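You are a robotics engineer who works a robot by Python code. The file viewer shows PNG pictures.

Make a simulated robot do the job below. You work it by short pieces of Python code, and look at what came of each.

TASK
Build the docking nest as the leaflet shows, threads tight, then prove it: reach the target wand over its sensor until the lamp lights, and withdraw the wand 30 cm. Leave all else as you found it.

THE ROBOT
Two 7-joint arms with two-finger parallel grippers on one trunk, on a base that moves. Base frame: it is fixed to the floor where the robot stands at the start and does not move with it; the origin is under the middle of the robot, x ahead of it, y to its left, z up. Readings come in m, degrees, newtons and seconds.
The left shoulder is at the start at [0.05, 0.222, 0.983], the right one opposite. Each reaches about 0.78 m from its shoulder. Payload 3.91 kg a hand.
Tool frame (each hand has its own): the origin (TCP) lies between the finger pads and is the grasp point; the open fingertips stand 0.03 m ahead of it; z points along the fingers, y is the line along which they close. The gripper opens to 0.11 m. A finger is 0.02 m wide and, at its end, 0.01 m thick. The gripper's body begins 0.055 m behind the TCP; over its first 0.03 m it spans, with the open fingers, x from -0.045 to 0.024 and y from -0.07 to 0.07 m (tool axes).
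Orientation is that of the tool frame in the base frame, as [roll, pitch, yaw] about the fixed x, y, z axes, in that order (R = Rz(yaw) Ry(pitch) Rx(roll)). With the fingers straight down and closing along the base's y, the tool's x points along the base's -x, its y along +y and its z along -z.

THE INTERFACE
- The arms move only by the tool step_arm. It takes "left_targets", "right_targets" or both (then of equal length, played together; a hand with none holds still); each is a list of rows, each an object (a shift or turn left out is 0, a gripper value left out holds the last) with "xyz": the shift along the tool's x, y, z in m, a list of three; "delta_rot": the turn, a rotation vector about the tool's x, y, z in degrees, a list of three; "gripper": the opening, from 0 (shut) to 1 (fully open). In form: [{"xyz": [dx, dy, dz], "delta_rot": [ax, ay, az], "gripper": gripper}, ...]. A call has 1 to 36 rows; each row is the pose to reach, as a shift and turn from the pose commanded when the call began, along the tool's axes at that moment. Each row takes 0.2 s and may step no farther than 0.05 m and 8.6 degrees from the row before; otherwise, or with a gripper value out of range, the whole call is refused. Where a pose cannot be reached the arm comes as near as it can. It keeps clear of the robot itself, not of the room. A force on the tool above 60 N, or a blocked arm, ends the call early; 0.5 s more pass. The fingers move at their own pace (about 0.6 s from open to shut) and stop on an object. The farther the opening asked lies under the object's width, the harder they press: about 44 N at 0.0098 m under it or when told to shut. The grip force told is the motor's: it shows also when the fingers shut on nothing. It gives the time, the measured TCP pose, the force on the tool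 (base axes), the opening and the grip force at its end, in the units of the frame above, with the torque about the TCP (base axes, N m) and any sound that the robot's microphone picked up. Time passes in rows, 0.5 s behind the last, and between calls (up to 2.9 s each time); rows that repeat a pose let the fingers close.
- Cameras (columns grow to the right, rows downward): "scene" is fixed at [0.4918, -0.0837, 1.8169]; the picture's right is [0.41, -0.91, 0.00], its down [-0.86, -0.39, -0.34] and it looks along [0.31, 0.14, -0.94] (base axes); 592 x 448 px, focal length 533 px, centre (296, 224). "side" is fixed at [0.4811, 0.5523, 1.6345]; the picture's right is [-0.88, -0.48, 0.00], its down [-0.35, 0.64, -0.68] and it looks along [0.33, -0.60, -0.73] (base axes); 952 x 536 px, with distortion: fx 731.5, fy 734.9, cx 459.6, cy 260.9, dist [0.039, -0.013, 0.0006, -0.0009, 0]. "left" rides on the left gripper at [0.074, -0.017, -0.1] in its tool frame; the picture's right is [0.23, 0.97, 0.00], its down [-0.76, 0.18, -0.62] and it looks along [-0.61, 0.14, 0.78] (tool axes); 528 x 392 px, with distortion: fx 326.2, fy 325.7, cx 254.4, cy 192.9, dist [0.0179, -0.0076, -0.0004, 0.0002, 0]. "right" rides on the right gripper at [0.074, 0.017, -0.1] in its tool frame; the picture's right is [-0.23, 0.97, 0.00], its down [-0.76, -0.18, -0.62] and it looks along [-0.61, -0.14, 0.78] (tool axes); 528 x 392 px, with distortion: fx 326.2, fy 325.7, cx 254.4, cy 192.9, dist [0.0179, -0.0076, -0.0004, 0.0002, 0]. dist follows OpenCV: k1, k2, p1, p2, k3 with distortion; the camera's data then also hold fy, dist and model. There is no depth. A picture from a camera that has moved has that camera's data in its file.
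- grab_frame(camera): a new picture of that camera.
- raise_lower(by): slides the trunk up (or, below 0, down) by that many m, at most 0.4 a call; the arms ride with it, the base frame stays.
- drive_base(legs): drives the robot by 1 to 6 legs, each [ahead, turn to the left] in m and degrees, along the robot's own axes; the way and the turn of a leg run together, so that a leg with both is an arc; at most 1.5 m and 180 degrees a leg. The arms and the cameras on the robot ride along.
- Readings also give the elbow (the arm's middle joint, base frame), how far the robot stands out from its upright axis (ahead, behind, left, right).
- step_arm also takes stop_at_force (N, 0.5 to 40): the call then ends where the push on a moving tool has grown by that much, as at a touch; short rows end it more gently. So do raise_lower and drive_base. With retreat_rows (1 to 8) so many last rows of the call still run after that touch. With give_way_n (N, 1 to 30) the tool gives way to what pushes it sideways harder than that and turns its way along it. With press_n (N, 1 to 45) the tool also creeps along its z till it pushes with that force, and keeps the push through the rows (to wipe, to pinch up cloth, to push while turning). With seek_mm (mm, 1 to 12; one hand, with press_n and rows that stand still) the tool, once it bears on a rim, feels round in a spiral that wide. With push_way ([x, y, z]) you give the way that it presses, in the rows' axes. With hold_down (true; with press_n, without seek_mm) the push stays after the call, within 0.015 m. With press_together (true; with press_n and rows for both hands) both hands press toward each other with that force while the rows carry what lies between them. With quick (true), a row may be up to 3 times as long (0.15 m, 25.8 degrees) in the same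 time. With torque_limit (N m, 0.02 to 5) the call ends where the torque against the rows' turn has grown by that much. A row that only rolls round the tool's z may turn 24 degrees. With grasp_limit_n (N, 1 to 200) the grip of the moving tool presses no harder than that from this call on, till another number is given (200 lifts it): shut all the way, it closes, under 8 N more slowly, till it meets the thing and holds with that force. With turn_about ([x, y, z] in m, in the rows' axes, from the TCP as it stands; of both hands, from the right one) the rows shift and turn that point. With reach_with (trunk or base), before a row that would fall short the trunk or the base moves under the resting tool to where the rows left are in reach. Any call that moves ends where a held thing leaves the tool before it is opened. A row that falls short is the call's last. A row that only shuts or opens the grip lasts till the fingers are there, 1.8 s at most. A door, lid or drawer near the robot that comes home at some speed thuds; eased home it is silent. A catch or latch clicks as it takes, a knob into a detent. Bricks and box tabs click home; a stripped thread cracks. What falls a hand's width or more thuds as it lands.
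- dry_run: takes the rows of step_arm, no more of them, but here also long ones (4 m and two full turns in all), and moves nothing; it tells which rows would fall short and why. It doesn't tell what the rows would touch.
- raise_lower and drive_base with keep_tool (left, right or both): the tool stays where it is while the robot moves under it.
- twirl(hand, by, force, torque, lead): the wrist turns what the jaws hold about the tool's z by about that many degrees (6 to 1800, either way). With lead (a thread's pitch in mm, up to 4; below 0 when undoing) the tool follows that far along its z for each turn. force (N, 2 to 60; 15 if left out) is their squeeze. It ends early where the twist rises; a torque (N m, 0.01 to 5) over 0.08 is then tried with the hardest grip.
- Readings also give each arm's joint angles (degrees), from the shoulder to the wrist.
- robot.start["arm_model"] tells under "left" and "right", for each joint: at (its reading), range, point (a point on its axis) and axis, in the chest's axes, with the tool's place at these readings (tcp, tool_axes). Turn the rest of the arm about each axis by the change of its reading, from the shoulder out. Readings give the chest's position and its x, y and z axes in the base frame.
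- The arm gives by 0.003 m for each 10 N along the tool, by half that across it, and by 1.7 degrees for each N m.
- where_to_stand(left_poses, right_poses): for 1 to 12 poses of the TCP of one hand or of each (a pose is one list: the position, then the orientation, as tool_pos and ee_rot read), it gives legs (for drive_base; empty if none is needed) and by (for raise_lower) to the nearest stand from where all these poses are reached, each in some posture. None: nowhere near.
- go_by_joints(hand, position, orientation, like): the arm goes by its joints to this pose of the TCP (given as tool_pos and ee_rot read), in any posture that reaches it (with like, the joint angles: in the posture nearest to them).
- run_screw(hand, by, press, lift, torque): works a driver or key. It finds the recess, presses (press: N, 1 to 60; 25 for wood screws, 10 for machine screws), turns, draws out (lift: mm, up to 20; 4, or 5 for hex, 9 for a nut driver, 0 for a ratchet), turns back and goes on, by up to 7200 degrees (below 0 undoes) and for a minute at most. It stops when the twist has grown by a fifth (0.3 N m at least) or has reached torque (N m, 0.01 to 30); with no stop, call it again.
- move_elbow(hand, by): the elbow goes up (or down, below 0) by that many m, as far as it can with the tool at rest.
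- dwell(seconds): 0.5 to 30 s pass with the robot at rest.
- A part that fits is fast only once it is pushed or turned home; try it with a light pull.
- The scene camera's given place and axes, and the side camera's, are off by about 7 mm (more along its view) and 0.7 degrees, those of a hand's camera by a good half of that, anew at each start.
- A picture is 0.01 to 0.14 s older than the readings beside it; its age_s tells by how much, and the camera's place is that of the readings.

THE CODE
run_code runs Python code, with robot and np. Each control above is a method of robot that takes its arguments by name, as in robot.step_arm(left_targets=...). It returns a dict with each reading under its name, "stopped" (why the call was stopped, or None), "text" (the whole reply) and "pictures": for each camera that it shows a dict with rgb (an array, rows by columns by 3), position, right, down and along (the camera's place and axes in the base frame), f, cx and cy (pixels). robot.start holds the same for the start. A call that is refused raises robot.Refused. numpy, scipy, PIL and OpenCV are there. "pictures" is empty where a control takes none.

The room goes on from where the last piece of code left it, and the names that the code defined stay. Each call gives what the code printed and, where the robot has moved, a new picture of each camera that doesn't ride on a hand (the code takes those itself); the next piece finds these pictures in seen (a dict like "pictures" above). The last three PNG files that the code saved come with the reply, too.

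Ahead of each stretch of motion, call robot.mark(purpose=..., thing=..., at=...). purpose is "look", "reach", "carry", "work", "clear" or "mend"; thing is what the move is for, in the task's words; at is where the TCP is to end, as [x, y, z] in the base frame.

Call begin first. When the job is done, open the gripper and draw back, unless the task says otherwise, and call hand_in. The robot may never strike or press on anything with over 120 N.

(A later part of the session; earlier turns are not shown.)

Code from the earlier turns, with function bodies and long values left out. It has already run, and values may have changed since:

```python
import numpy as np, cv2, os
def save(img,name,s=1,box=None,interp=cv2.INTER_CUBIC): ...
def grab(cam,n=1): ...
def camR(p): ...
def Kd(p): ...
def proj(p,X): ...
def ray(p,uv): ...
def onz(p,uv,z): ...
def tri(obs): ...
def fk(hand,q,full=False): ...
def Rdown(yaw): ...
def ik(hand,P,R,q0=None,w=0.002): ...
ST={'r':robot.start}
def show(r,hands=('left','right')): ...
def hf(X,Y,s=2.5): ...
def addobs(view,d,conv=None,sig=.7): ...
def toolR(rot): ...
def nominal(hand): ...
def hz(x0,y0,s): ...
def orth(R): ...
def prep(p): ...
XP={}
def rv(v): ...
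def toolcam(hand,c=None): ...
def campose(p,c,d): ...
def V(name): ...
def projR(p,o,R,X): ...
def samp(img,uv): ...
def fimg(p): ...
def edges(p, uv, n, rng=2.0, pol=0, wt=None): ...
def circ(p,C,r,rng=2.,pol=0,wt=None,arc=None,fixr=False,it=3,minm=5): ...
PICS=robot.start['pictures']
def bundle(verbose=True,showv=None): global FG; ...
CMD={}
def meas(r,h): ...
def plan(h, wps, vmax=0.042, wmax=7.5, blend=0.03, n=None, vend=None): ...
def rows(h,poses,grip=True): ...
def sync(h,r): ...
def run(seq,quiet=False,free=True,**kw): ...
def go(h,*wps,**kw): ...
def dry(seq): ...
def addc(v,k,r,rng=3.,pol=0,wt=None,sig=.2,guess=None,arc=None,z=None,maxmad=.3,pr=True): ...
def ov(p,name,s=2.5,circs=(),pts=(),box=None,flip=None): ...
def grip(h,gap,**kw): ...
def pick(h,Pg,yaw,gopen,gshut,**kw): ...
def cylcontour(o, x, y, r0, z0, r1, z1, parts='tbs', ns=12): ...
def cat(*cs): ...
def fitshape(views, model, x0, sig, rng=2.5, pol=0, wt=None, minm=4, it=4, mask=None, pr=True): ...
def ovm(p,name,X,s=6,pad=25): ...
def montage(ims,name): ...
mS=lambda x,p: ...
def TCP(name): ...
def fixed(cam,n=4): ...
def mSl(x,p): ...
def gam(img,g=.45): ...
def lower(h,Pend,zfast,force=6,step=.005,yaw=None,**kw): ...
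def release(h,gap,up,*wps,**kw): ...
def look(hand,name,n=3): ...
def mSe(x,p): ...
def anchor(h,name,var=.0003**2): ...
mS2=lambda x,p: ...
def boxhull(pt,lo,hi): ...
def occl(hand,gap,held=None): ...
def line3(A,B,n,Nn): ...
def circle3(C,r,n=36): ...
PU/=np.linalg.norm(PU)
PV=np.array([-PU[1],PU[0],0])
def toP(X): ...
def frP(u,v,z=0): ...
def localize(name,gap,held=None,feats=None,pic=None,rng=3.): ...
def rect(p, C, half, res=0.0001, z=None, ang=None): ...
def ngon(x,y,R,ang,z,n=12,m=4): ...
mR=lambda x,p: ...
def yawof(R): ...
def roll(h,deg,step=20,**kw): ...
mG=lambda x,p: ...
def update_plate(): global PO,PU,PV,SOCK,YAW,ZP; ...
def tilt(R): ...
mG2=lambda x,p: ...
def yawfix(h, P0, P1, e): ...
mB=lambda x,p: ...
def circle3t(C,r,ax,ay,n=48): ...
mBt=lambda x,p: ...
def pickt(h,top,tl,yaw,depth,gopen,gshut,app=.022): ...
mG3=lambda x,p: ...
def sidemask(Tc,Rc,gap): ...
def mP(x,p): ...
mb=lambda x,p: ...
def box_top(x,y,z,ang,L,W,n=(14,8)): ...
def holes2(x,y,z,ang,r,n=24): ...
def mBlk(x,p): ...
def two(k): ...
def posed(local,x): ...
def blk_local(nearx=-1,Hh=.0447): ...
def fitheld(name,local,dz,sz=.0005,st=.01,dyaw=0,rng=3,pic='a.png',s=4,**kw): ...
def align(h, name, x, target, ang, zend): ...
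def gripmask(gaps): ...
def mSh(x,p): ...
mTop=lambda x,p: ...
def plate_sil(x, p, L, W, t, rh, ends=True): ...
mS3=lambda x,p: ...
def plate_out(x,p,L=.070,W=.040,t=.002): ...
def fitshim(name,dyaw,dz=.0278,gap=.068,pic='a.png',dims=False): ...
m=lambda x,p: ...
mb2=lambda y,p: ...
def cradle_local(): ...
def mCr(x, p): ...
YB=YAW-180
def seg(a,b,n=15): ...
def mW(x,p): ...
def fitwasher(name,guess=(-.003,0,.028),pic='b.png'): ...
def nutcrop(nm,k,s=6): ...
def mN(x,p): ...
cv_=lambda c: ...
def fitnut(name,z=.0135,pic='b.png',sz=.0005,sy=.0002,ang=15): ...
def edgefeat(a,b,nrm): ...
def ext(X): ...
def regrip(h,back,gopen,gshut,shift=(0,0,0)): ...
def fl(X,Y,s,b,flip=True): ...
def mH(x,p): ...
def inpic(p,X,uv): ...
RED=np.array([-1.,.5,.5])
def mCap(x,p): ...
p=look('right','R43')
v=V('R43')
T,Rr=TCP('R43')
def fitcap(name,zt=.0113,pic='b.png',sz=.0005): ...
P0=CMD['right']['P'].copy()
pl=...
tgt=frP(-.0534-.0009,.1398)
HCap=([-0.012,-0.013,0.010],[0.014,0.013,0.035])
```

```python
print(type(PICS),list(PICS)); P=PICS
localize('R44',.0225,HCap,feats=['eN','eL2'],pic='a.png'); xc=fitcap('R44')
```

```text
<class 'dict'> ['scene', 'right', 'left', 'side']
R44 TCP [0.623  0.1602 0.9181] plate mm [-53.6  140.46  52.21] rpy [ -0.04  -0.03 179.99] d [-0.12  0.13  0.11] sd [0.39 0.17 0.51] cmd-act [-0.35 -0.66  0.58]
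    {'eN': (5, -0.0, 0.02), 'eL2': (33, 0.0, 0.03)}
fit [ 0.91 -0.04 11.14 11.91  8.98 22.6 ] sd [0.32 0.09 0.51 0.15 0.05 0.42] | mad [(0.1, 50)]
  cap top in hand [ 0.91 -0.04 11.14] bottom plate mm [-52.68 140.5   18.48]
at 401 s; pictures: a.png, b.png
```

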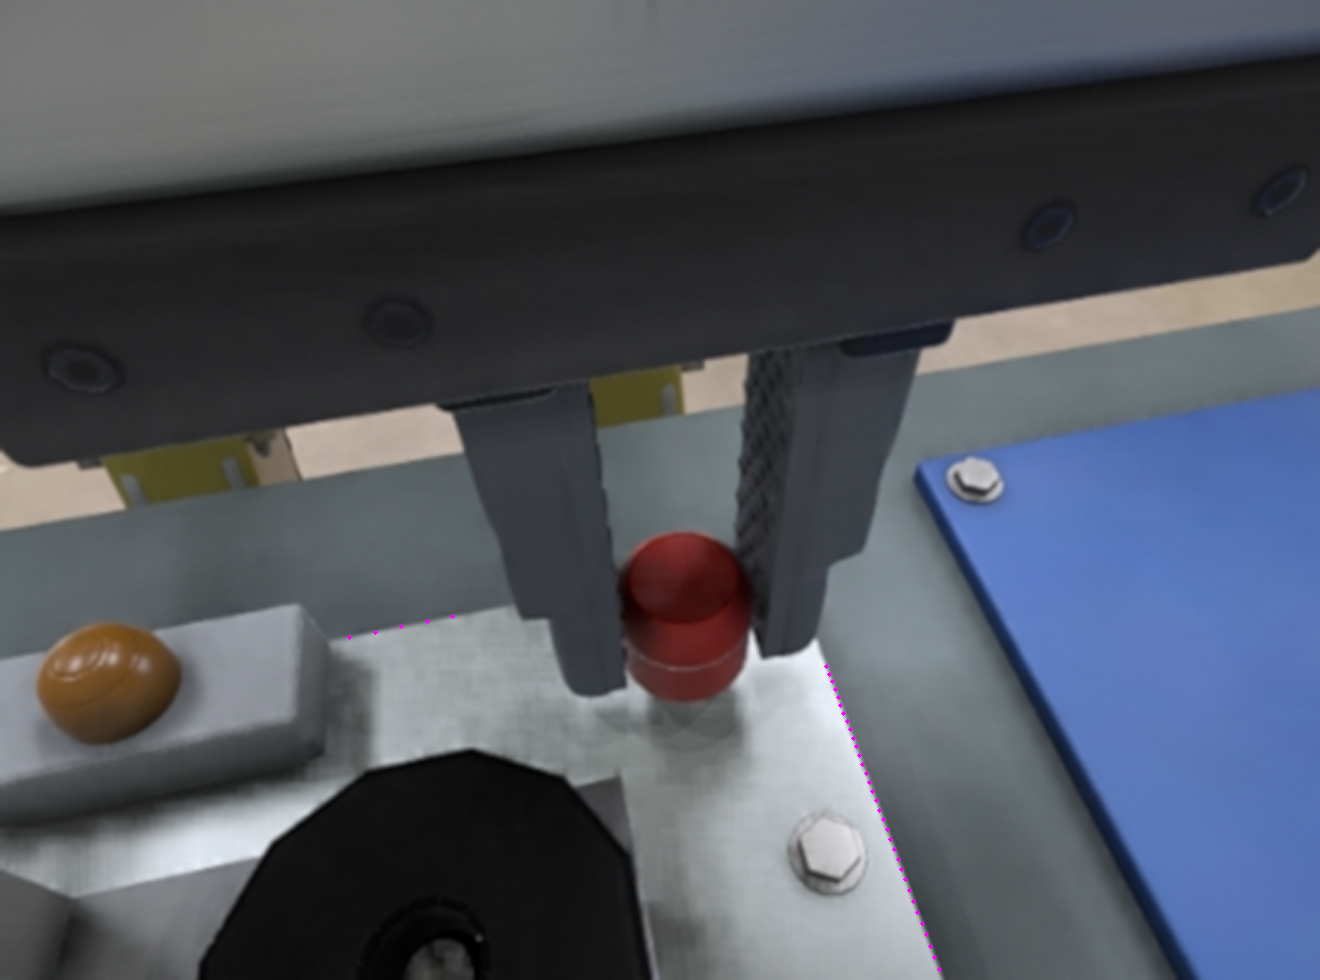

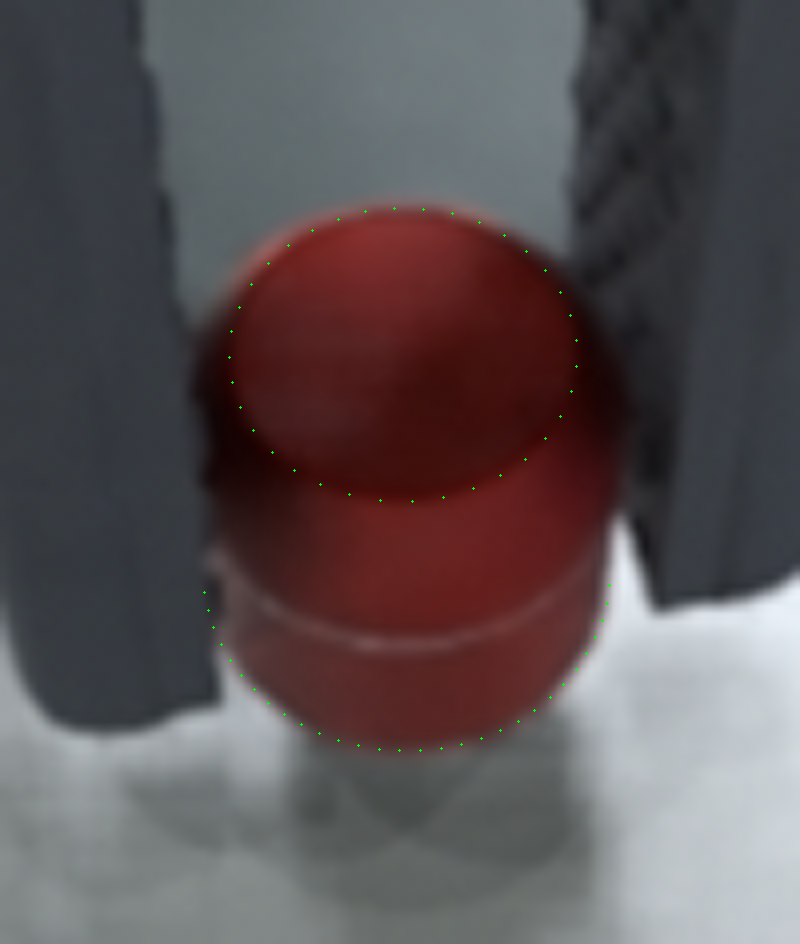

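```python
tg=CMD['right']['P'].copy()-.0003*PU-.0001*PV; tg[2]=.8955
r=lower('right',tg,1.1,force=6,step=.003)
p=look('right','R45'); localize('R45',.0225,HCap,feats=['eN','eL2'],pic='a.png'); xc=fitcap('R45')
```

```text
right rows 8 err mm [ 0.1 -1.3  5.2] deg [ 0.  0. -0.]
t=403.5 stopped=stopped in row 8 (right hand): the force on the tool changed by as much as was asked; the commanded pose now lies on the row's line, as far along as the tool got
 right pos [0.6225 0.1581 0.9007] rot [-180.     0.     7.2] F [-0.1  0.8  1.3] M [-0.01  0.01  0.  ] gap 0.0225 gf 44.2 q [  73.   -2.  -92.   96. -107.   91.   98.]
  >> right joints allow a turn about the tool's z of: [90.0, -270.0] | heard: snap | stopped in row 8 (right hand): the force on the tool changed by as much as was asked; the commanded pose now lies on the row's line, as far along as the tool got
R45 TCP [0.6223 0.1595 0.8999] plate mm [-54.36 139.84  34.07] rpy [   0.05    0.06 -179.98] d [ 0.2   0.48 -0.04] sd [0.41 0.17 0.49] cmd-act [ 0.04 -0.09  0.76]
    {'eN': (5, -0.25, 0.26), 'eL2': (34, 0.03, 0.06)}
fit [ 0.94  0.04 11.1  12.11  9.18 22.17] sd [0.34 0.09 0.53 0.22 0.06 0.54] | mad [(0.16, 47)]
  cap top in hand [ 0.94  0.04 11.1 ] bottom plate mm [-53.39 139.82   0.8 ]
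at 404 s; pictures: scene, side, a.png, b.png
```

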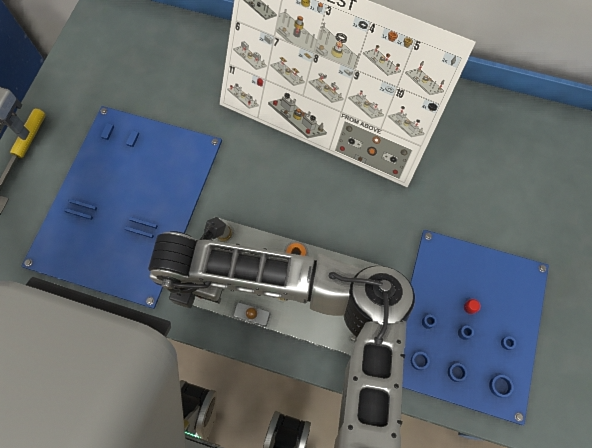

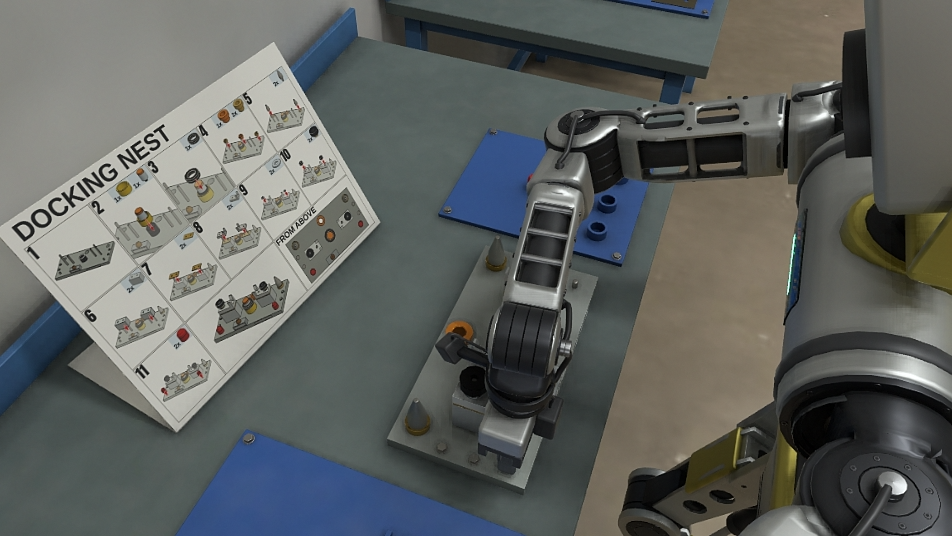

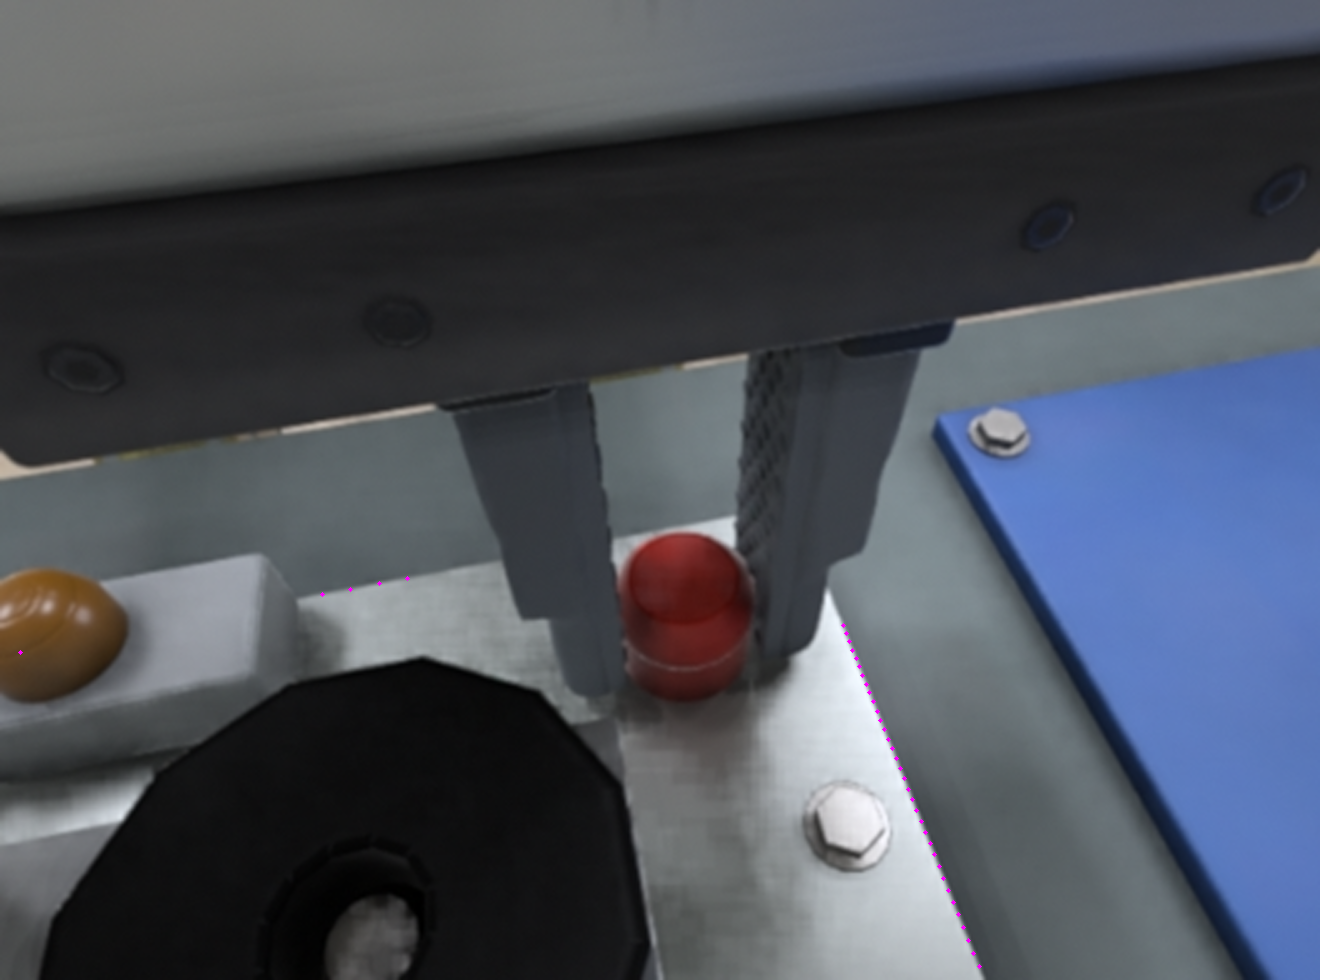

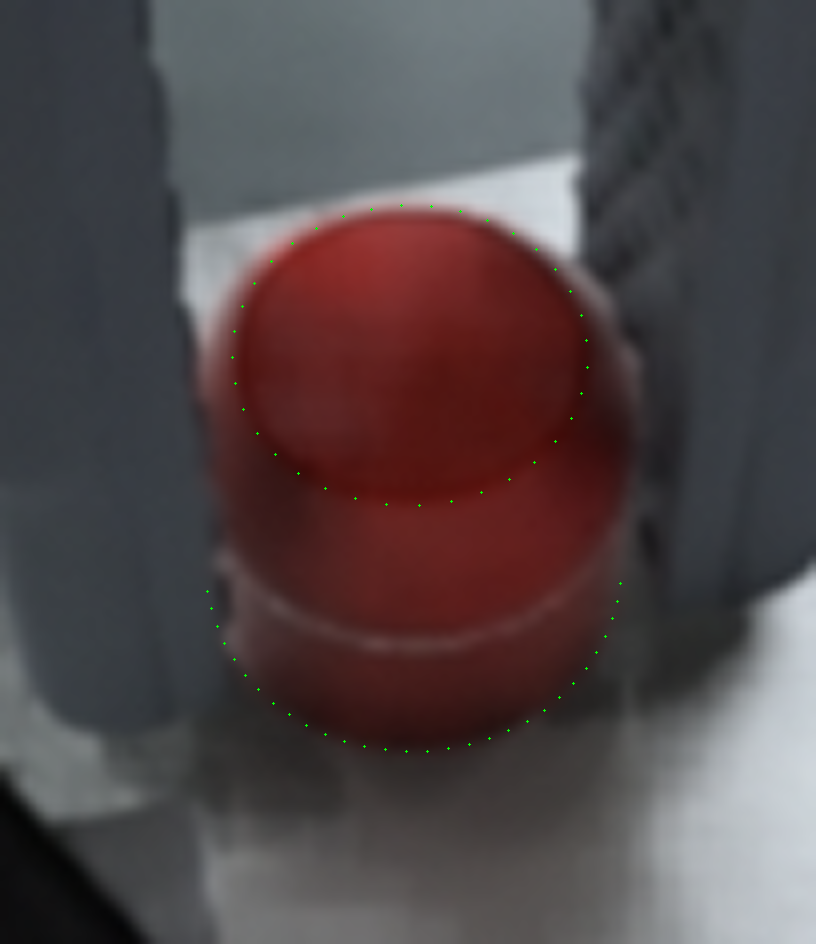

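```python
c1=XP['cap1']
robot.mark(purpose='reach',thing='red cap',at=[float(c1[0]),float(c1[1]),.892])
r=release('right',.036,.05,([.626,.12,.985],YB),([.645,-.08,.99],),([c1[0]-.03,c1[1]+.02,.96],),([c1[0],c1[1],.925],),vmax=.04)
p=look('right','R46'); v=V('R46')
xc1=fitshape([v],mCap,np.r_[c1[:2],.8802,.01186,.0104,0,.0223],[.003,.003,.0004,.0002,.0005,0,.0003],rng=4,wt=RED,minm=8)
ovm(v,'b.png',mCap(xc1,v)[0],8,pad=40); print(TCP('R46')[0],CMD['right']['P'])
```

```text
right rows 18 err mm [ 0.7  0.2 -0.1] deg [-0.1  -0.01 -0.  ]
t=408.1 stopped=None
 right pos [ 0.7986 -0.2879  0.9249] rot [179.9   0.    7.2] F [ 0.5 -0.8  0.3] M [-0.01  0.03  0.  ] gap 0.0367 gf 0.0 q [ 69.  68. -77.  98. -98.  85.  29.]
  >> right joints allow a turn about the tool's z of: [140.0, -200.0]
fit [ 798.08 -288.67  880.13   11.77   10.29    0.     22.17] sd [0.23 0.03 0.4  0.05 0.15 0.   0.31] | mad [(0.1, 84)]
[ 0.7972 -0.2875  0.9247] [ 0.7981 -0.288   0.925 ]
at 408 s; pictures: scene, side, b.png
```

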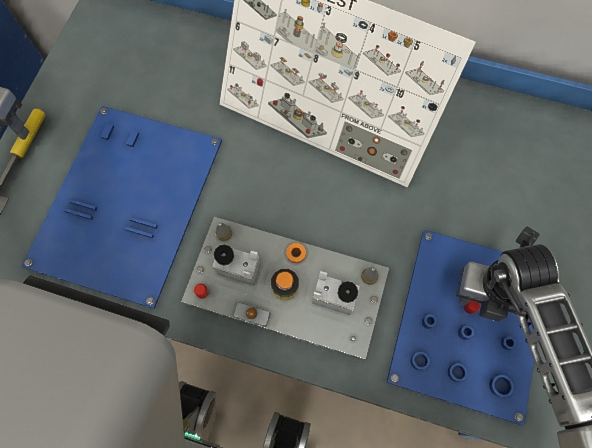

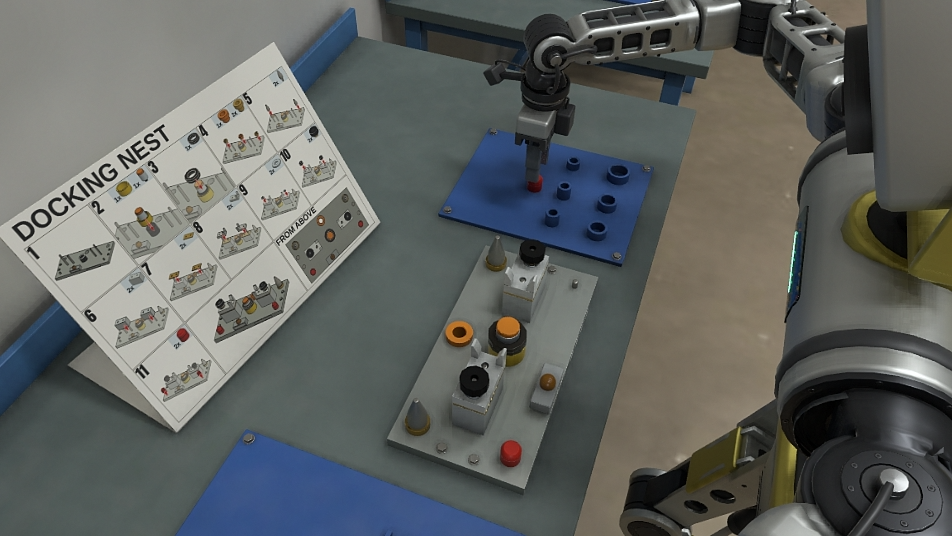

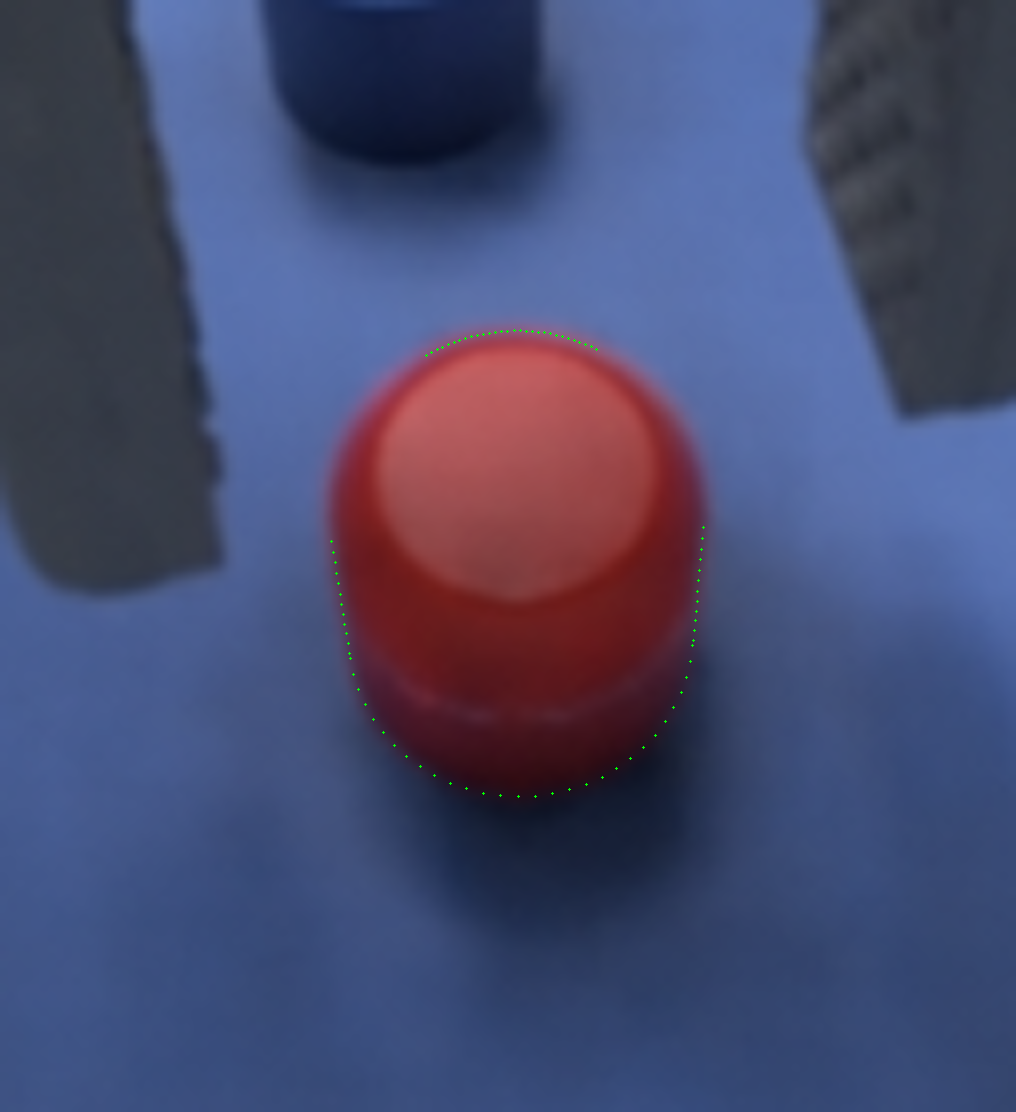

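```python
r=pick('right',[xc1[0],xc1[1],.8918],YB,.036,.012)
p=look('right','R47'); xc=fitcap('R47',pic=None)
if .021<r['right_finger_gap']<.024 and abs(xc[0])<.003:
    tgt=frP(-.0532-xc[0],-.1401); P0=CMD['right']['P'].copy(); wv=frP(-.048,-.19)
    robot.mark(purpose='carry',thing='red cap',at=[float(tgt[0]),float(tgt[1]),.90])
    r=go('right',(P0+[0,0,.04],YB),([wv[0],wv[1],.952],),([tgt[0],tgt[1],.94],),([tgt[0],tgt[1],.919],),vmax=.035)
    p=look('right','R48'); localize('R48',.0225,HCap,feats=['eN','eR2'],pic='a.png'); xc=fitcap('R48')
```

```text
right rows 4 err mm [ 0.1  0.3 -1.8] deg [ 0.  0. -0.]
t=409.6 stopped=None
 right pos [ 0.7982 -0.2884  0.89  ] rot [-180.     0.     7.2] F [ 0.5 -0.2  0.1] M [-0.01  0.02 -0.01] gap 0.0224 gf 43.7 q [  66.   67.  -78.   95. -100.   80.   28.]
  >> right joints allow a turn about the tool's z of: [140.0, -200.0]
fit [-1.53 -0.17 10.94 12.33  9.18 22.4 ] sd [0.45 0.11 0.68 0.31 0.07 0.75] | mad [(0.17, 44)]
  cap top in hand [-1.53 -0.17 10.94] bottom plate mm [  62.52 -326.21   -9.3 ]
right rows 11 err mm [ 0.   0.9 -0.9] deg [-0.1  -0.01 -0.  ]
t=412.2 stopped=None
 right pos [ 0.6601 -0.117   0.9181] rot [179.9   0.    7.2] F [ 0.1 -0.3 -1. ] M [ 0.01 -0.03 -0.02] gap 0.0224 gf 43.9 q [  66.   56.  -81.  131. -107.   91.   74.]
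  >> right joints allow a turn about the tool's z of: [100.0, -250.0]
R48 TCP [ 0.6594 -0.1167  0.9183] plate mm [ -52.26 -138.83   52.42] rpy [  0.12   0.1  179.97] d [-0.19  0.88 -0.04] sd [0.36 0.14 0.51] cmd-act [ 0.74 -0.95  0.46]
    {'eR2': (32, -0.02, 0.07), 'eN': (15, 0.02, 0.04)}
fit [-1.55 -0.27 11.04 11.89  9.15 23.28] sd [0.38 0.09 0.57 0.15 0.06 0.45] | mad [(0.09, 42)]
  cap top in hand [-1.55 -0.27 11.04] bottom plate mm [ -53.86 -138.59   18.1 ]
at 412 s; pictures: scene, side, a.png, b.png
```

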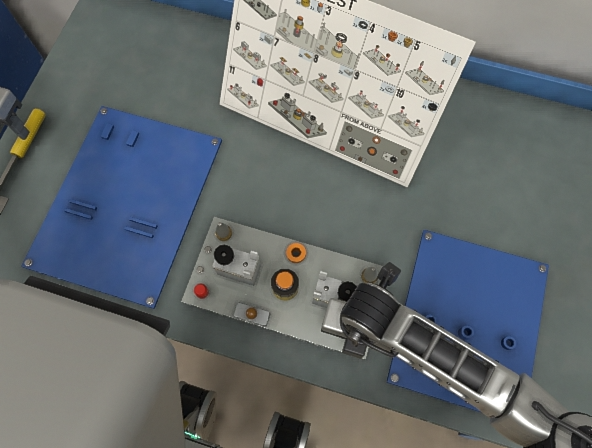

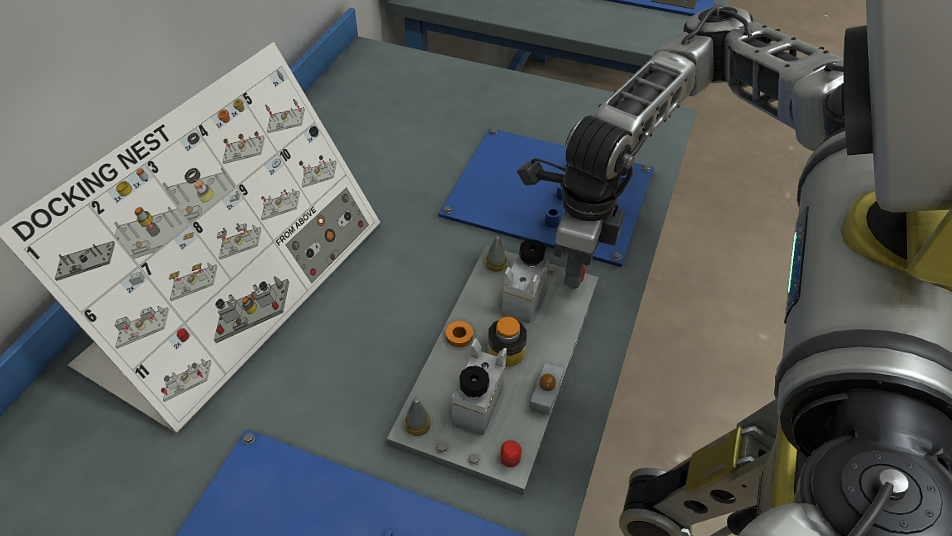

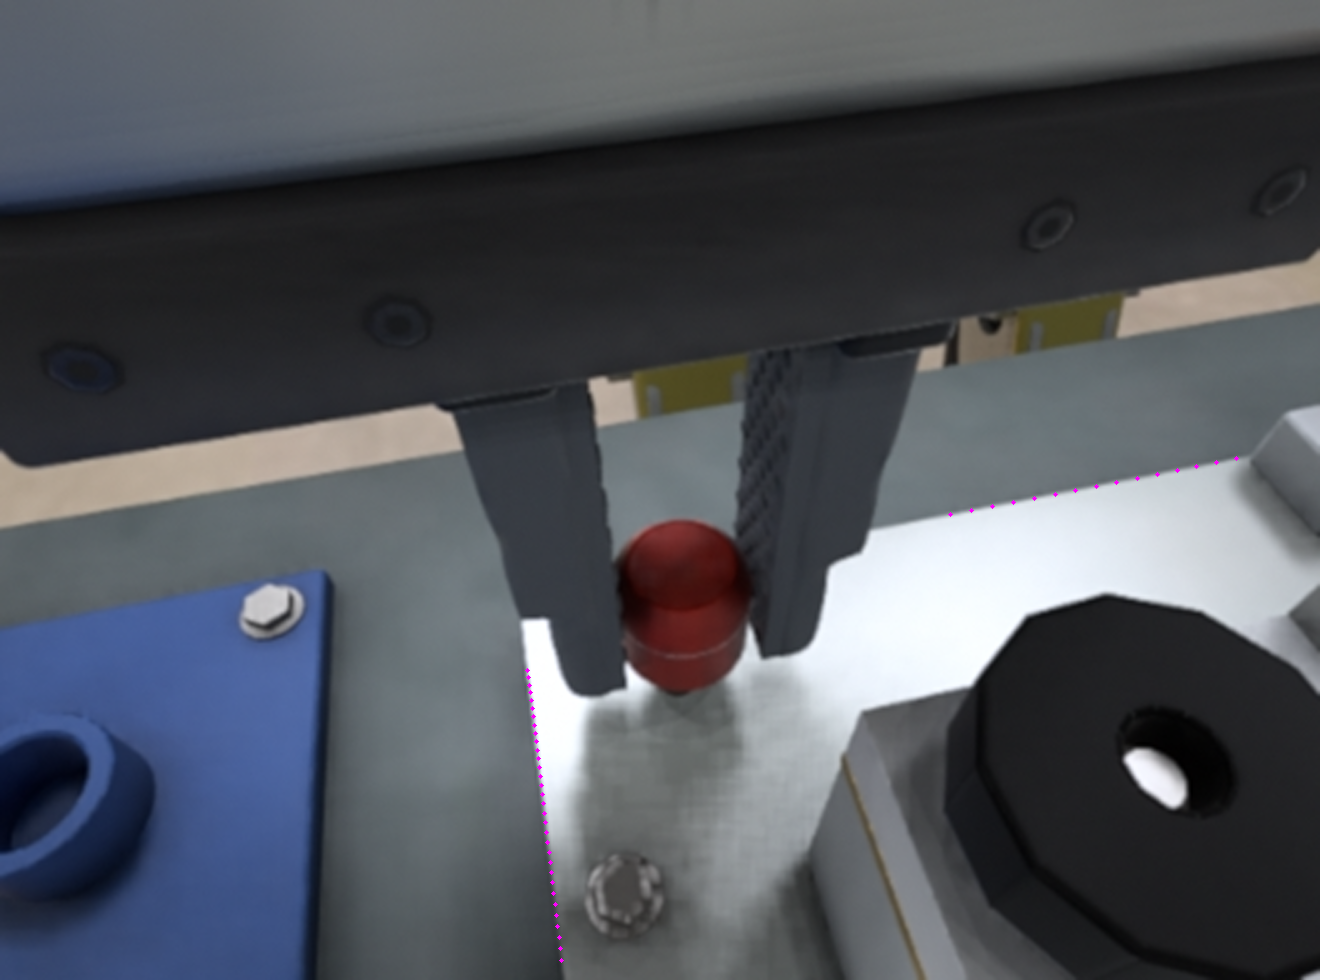

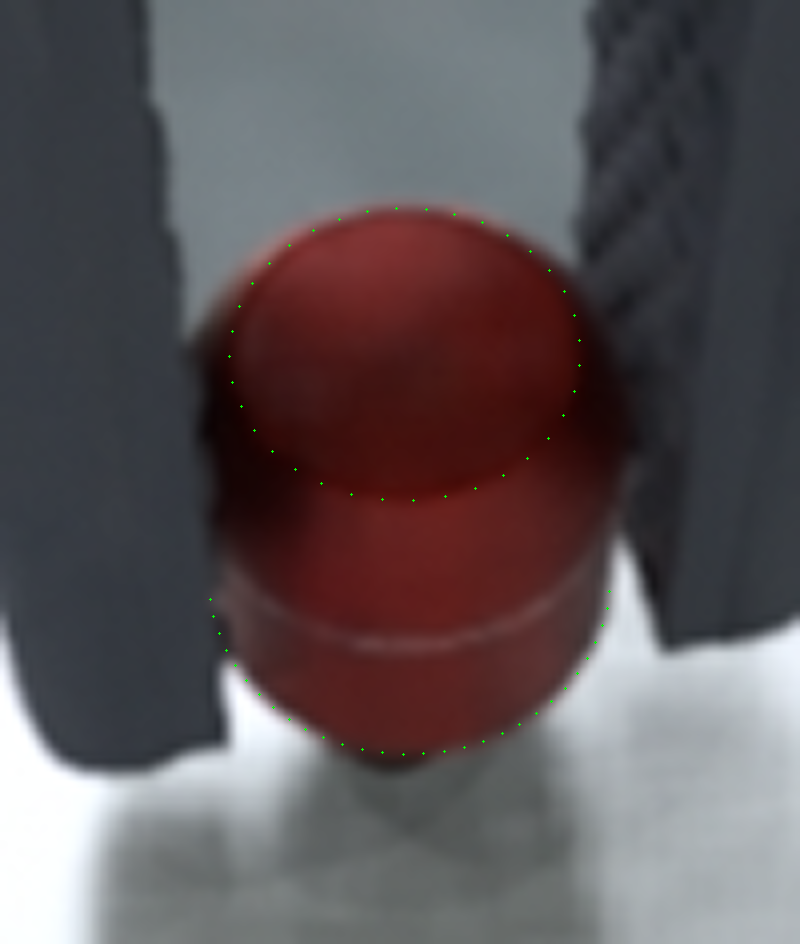

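```python
tg=CMD['right']['P'].copy()-.0001*PU-.0008*PV; tg[2]=.895
r=lower('right',tg,1.1,force=6,step=.003)
p=look('right','R49'); localize('R49',.0225,HCap,feats=['eN','eR2'],pic='a.png'); xc=fitcap('R49')
```

```text
right rows 8 err mm [ 0.1  1.2 14.4] deg [-0.05 -0.01 -0.  ]
t=413.9 stopped=stopped in row 6 (right hand): the force on the tool changed by as much as was asked; the commanded pose now lies on the row's line, as far along as the tool got
 right pos [ 0.6602 -0.1173  0.9094] rot [179.9   0.    7.2] F [0.  0.1 1.3] M [-0.04  0.01  0.03] gap 0.0224 gf 43.3 q [  65.   56.  -82.  130. -108.   90.   74.]
  >> right joints allow a turn about the tool's z of: [100.0, -250.0] | stopped in row 6 (right hand): the force on the tool changed by as much as was asked; the commanded pose now lies on the row's line, as far along as the tool got
R49 TCP [ 0.6601 -0.1174  0.909 ] plate mm [ -51.59 -139.64   43.15] rpy [  -0.01   -0.01 -180.  ] d [-0.08  0.38 -0.02] sd [0.37 0.13 0.5 ] cmd-act [-0.03 -1.04  0.37]
    {'eR2': (30, -0.03, 0.08), 'eN': (16, 0.02, 0.08)}
fit [-1.47 -0.13 10.96 12.25  9.21 22.23] sd [0.43 0.1  0.65 0.21 0.06 0.48] | mad [(0.1, 45)]
  cap top in hand [-1.47 -0.13 10.96] bottom plate mm [ -53.06 -139.51    9.96]
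at 414 s; pictures: scene, side, a.png, b.png
```

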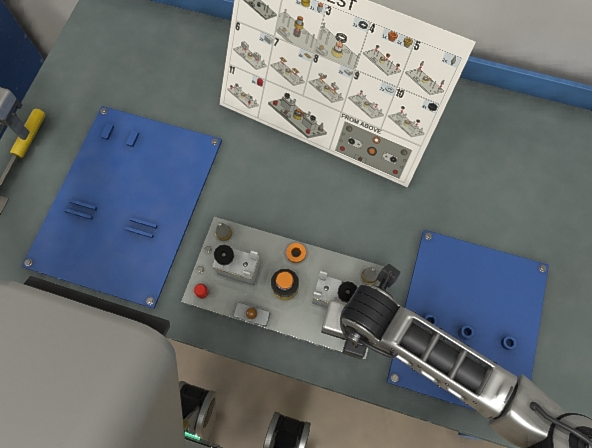

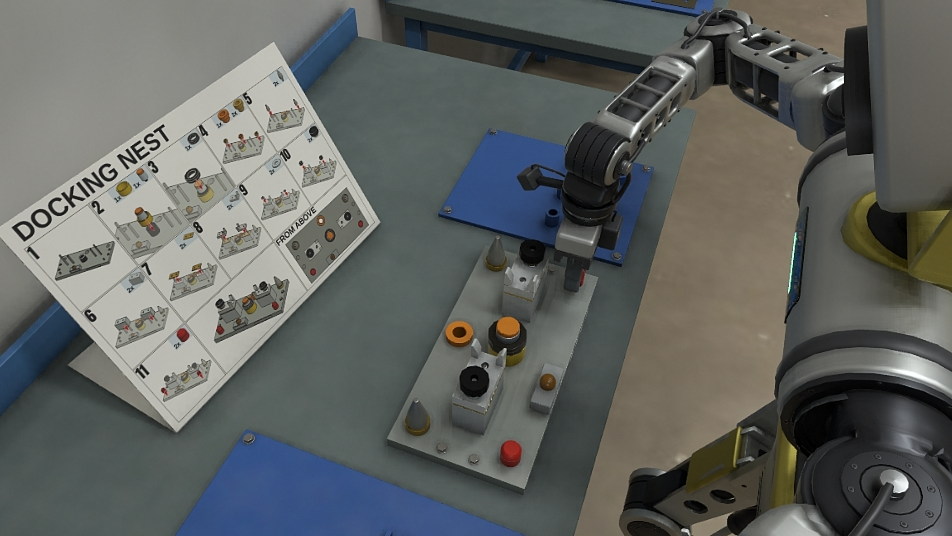

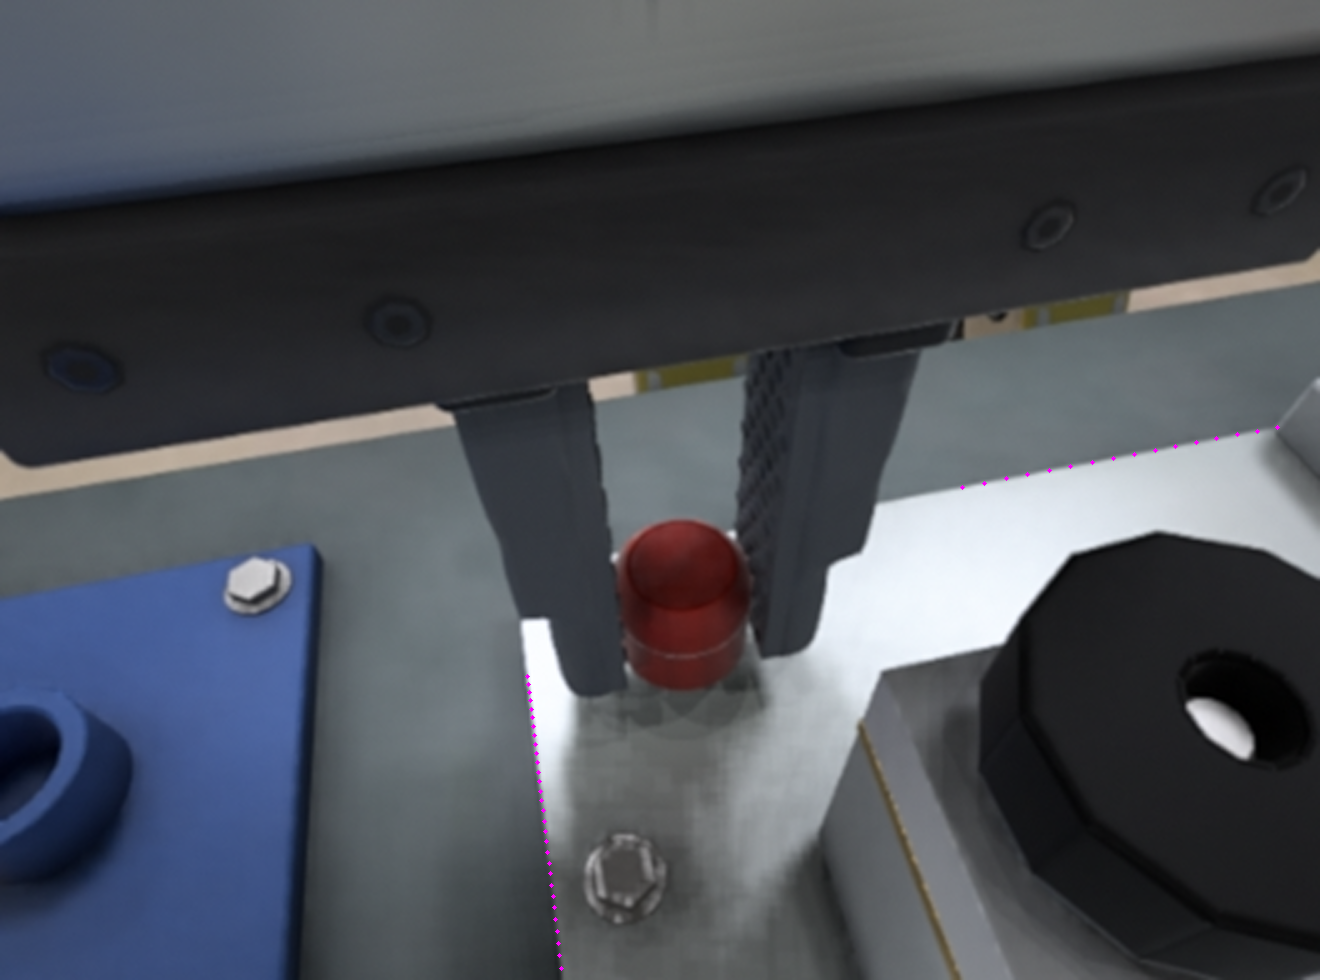

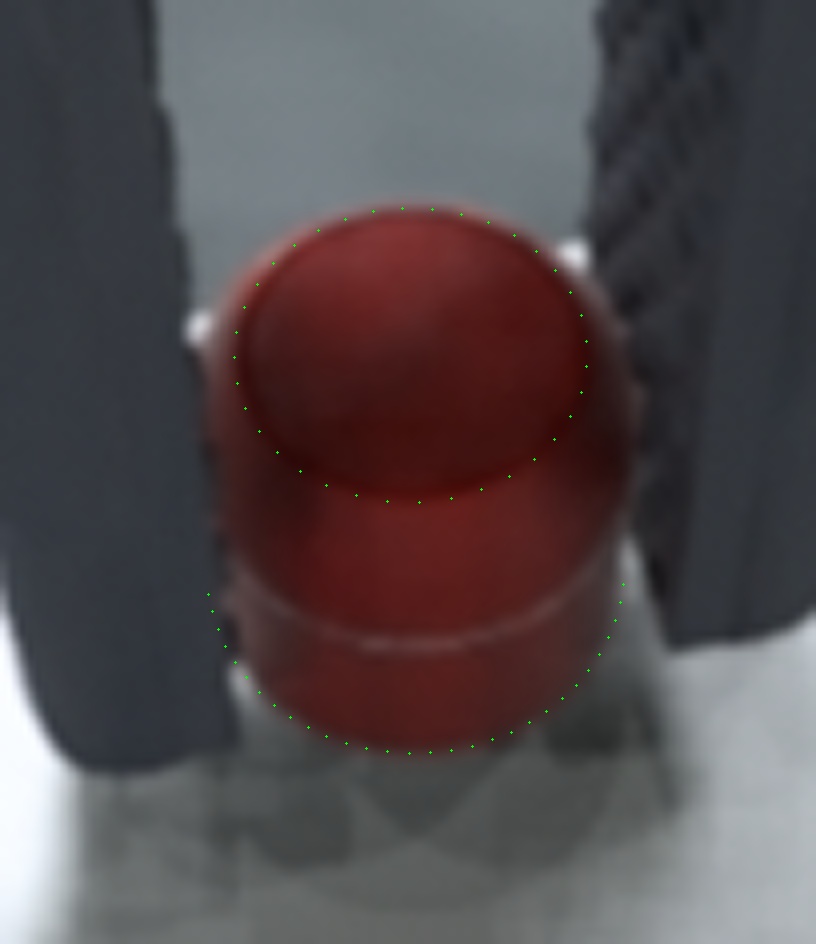

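```python
c=CMD['right']; sh=c['R'].T@(-.0006*PU-.0009*PV)
rws=[dict(xyz=[float(a) for a in sh*min(1,(i+1)/2)]) for i in range(10)]
r=robot.step_arm(right_targets=rws,press_n=7); ST['r']=r; sync('right',r); show(r,['right'])
print(' | '.join(l for l in r['text'].split('\n') if not l.startswith(('left_','right_','clock','trunk travel','robot x','stands out','chest '))))
p=look('right','R50'); localize('R50',.0225,HCap,feats=['eN','eR2']); xc=fitcap('R50')
```

```text
t=416.3 stopped=None
 right pos [ 0.6598 -0.1184  0.8989] rot [-180.     0.     7.3] F [-0.4  3.1  1.8] M [ 0.05  0.   -0.04] gap 0.0224 gf 44.1 q [  64.   56.  -82.  130. -110.   88.   73.]
right joints allow a turn about the tool's z of: [100.0, -250.0] | heard: snap
R50 TCP [ 0.6588 -0.118   0.8981] plate mm [ -52.94 -140.     32.21] rpy [  -0.05    0.13 -179.94] d [ 0.    0.41 -0.09] sd [0.38 0.13 0.49] cmd-act [ 0.97 -0.44  0.81]
    {'eR2': (28, -0.0, 0.09), 'eN': (16, -0.01, 0.05)}
fit [-1.59 -0.05 11.12 12.64  9.17 21.59] sd [0.35 0.09 0.53 0.21 0.06 0.45] | mad [(0.17, 43)]
  cap top in hand [-1.59 -0.05 11.12] bottom plate mm [ -54.54 -139.9    -0.5 ]
at 416 s; pictures: scene, side, b.png
```

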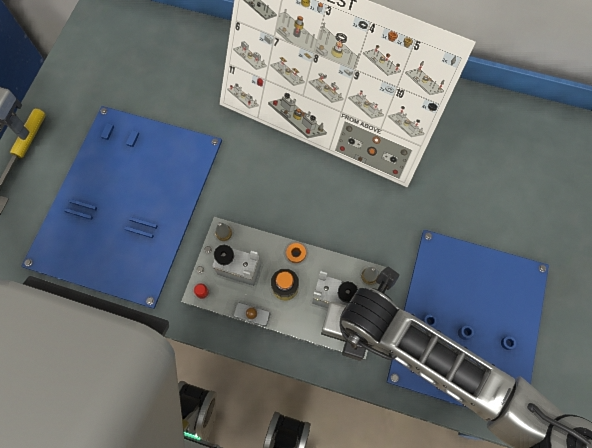

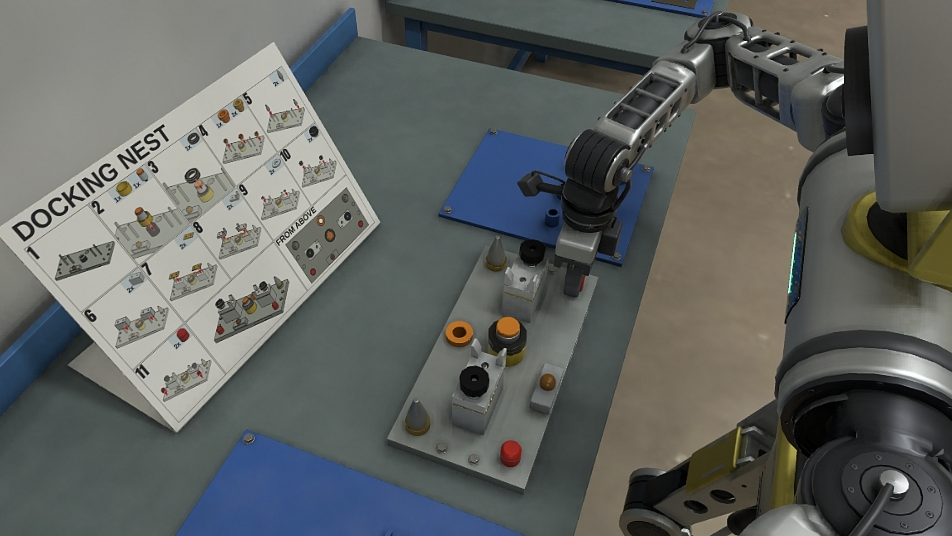

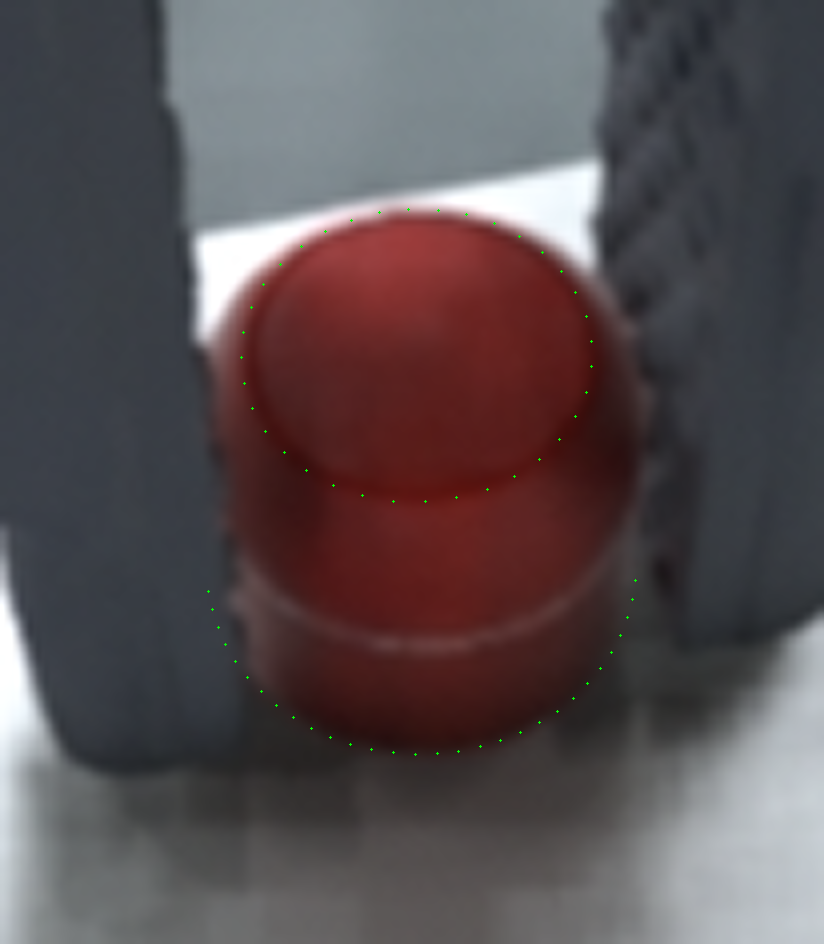

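```python
robot.mark(purpose='clear',thing='red cap',at=[.66,-.29,1.0])
r=release('right',.04,.05,([.66,-.29,1.0],YB,.06),vmax=.04)
p=look('left','L63'); v=V('L63'); sc=fixed('scene'); sd=fixed('side')
print(TCP('L63')[0],CMD['left']['P'])
YEL=np.array([-.5,-.5,1.])
xh=fitshape([v,sc,V('L25'),V('L26'),V('L2')],mH,np.r_[.770,.6335,.862,np.radians(7.4),.012],[.0001,.004,.002,.05,.001],rng=5,wt=YEL,mask=inpic,minm=8); print(np.degrees(xh[3]))
ov(v,'a.png',3,pts=[mH(xh,v)[0]],box=(150,100,400,392))
print('flag corners',onz(v,np.array([hf(694,374),hf(834,394)]),.853),'handle end top',onz(v,np.array([hf(695,570),hf(731,575)]),xh[2]+.011))
ov(sd,'b.png',4,box=(370,215,630,505))
```

```text
right rows 9 err mm [-0.2 -0.8 -0.1] deg [ 0.14 -0.29 -0.  ]
t=418.8 stopped=None
 right pos [ 0.6598 -0.2908  0.9999] rot [-179.9   -0.3    7.2] F [-0.3  0.7 -0.9] M [ 0.01 -0.02  0.  ] gap 0.0590 gf 0.0 q [ 70.  93. -69. 131. -89.  90.  38.]
  >> right joints allow a turn about the tool's z of: [130.0, -210.0]
[0.7463 0.6304 0.9348] [0.7476 0.6291 0.9339]
fit [770.   634.12 862.22 124.45  12.35] sd [0.1  0.03 0.07 1.34 0.03] | mad [(0.09, 38), (0.63, 42), (0.24, 29), None, (0.69, 14)]
7.130627436229038
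flag corners [[0.6335 0.5948 0.853 ]
 [0.6272 0.6388 0.853 ]] handle end top [[0.7167 0.6237 0.8732]
 [0.7152 0.632  0.8732]]
at 419 s; pictures: scene, side, a.png, b.png
```

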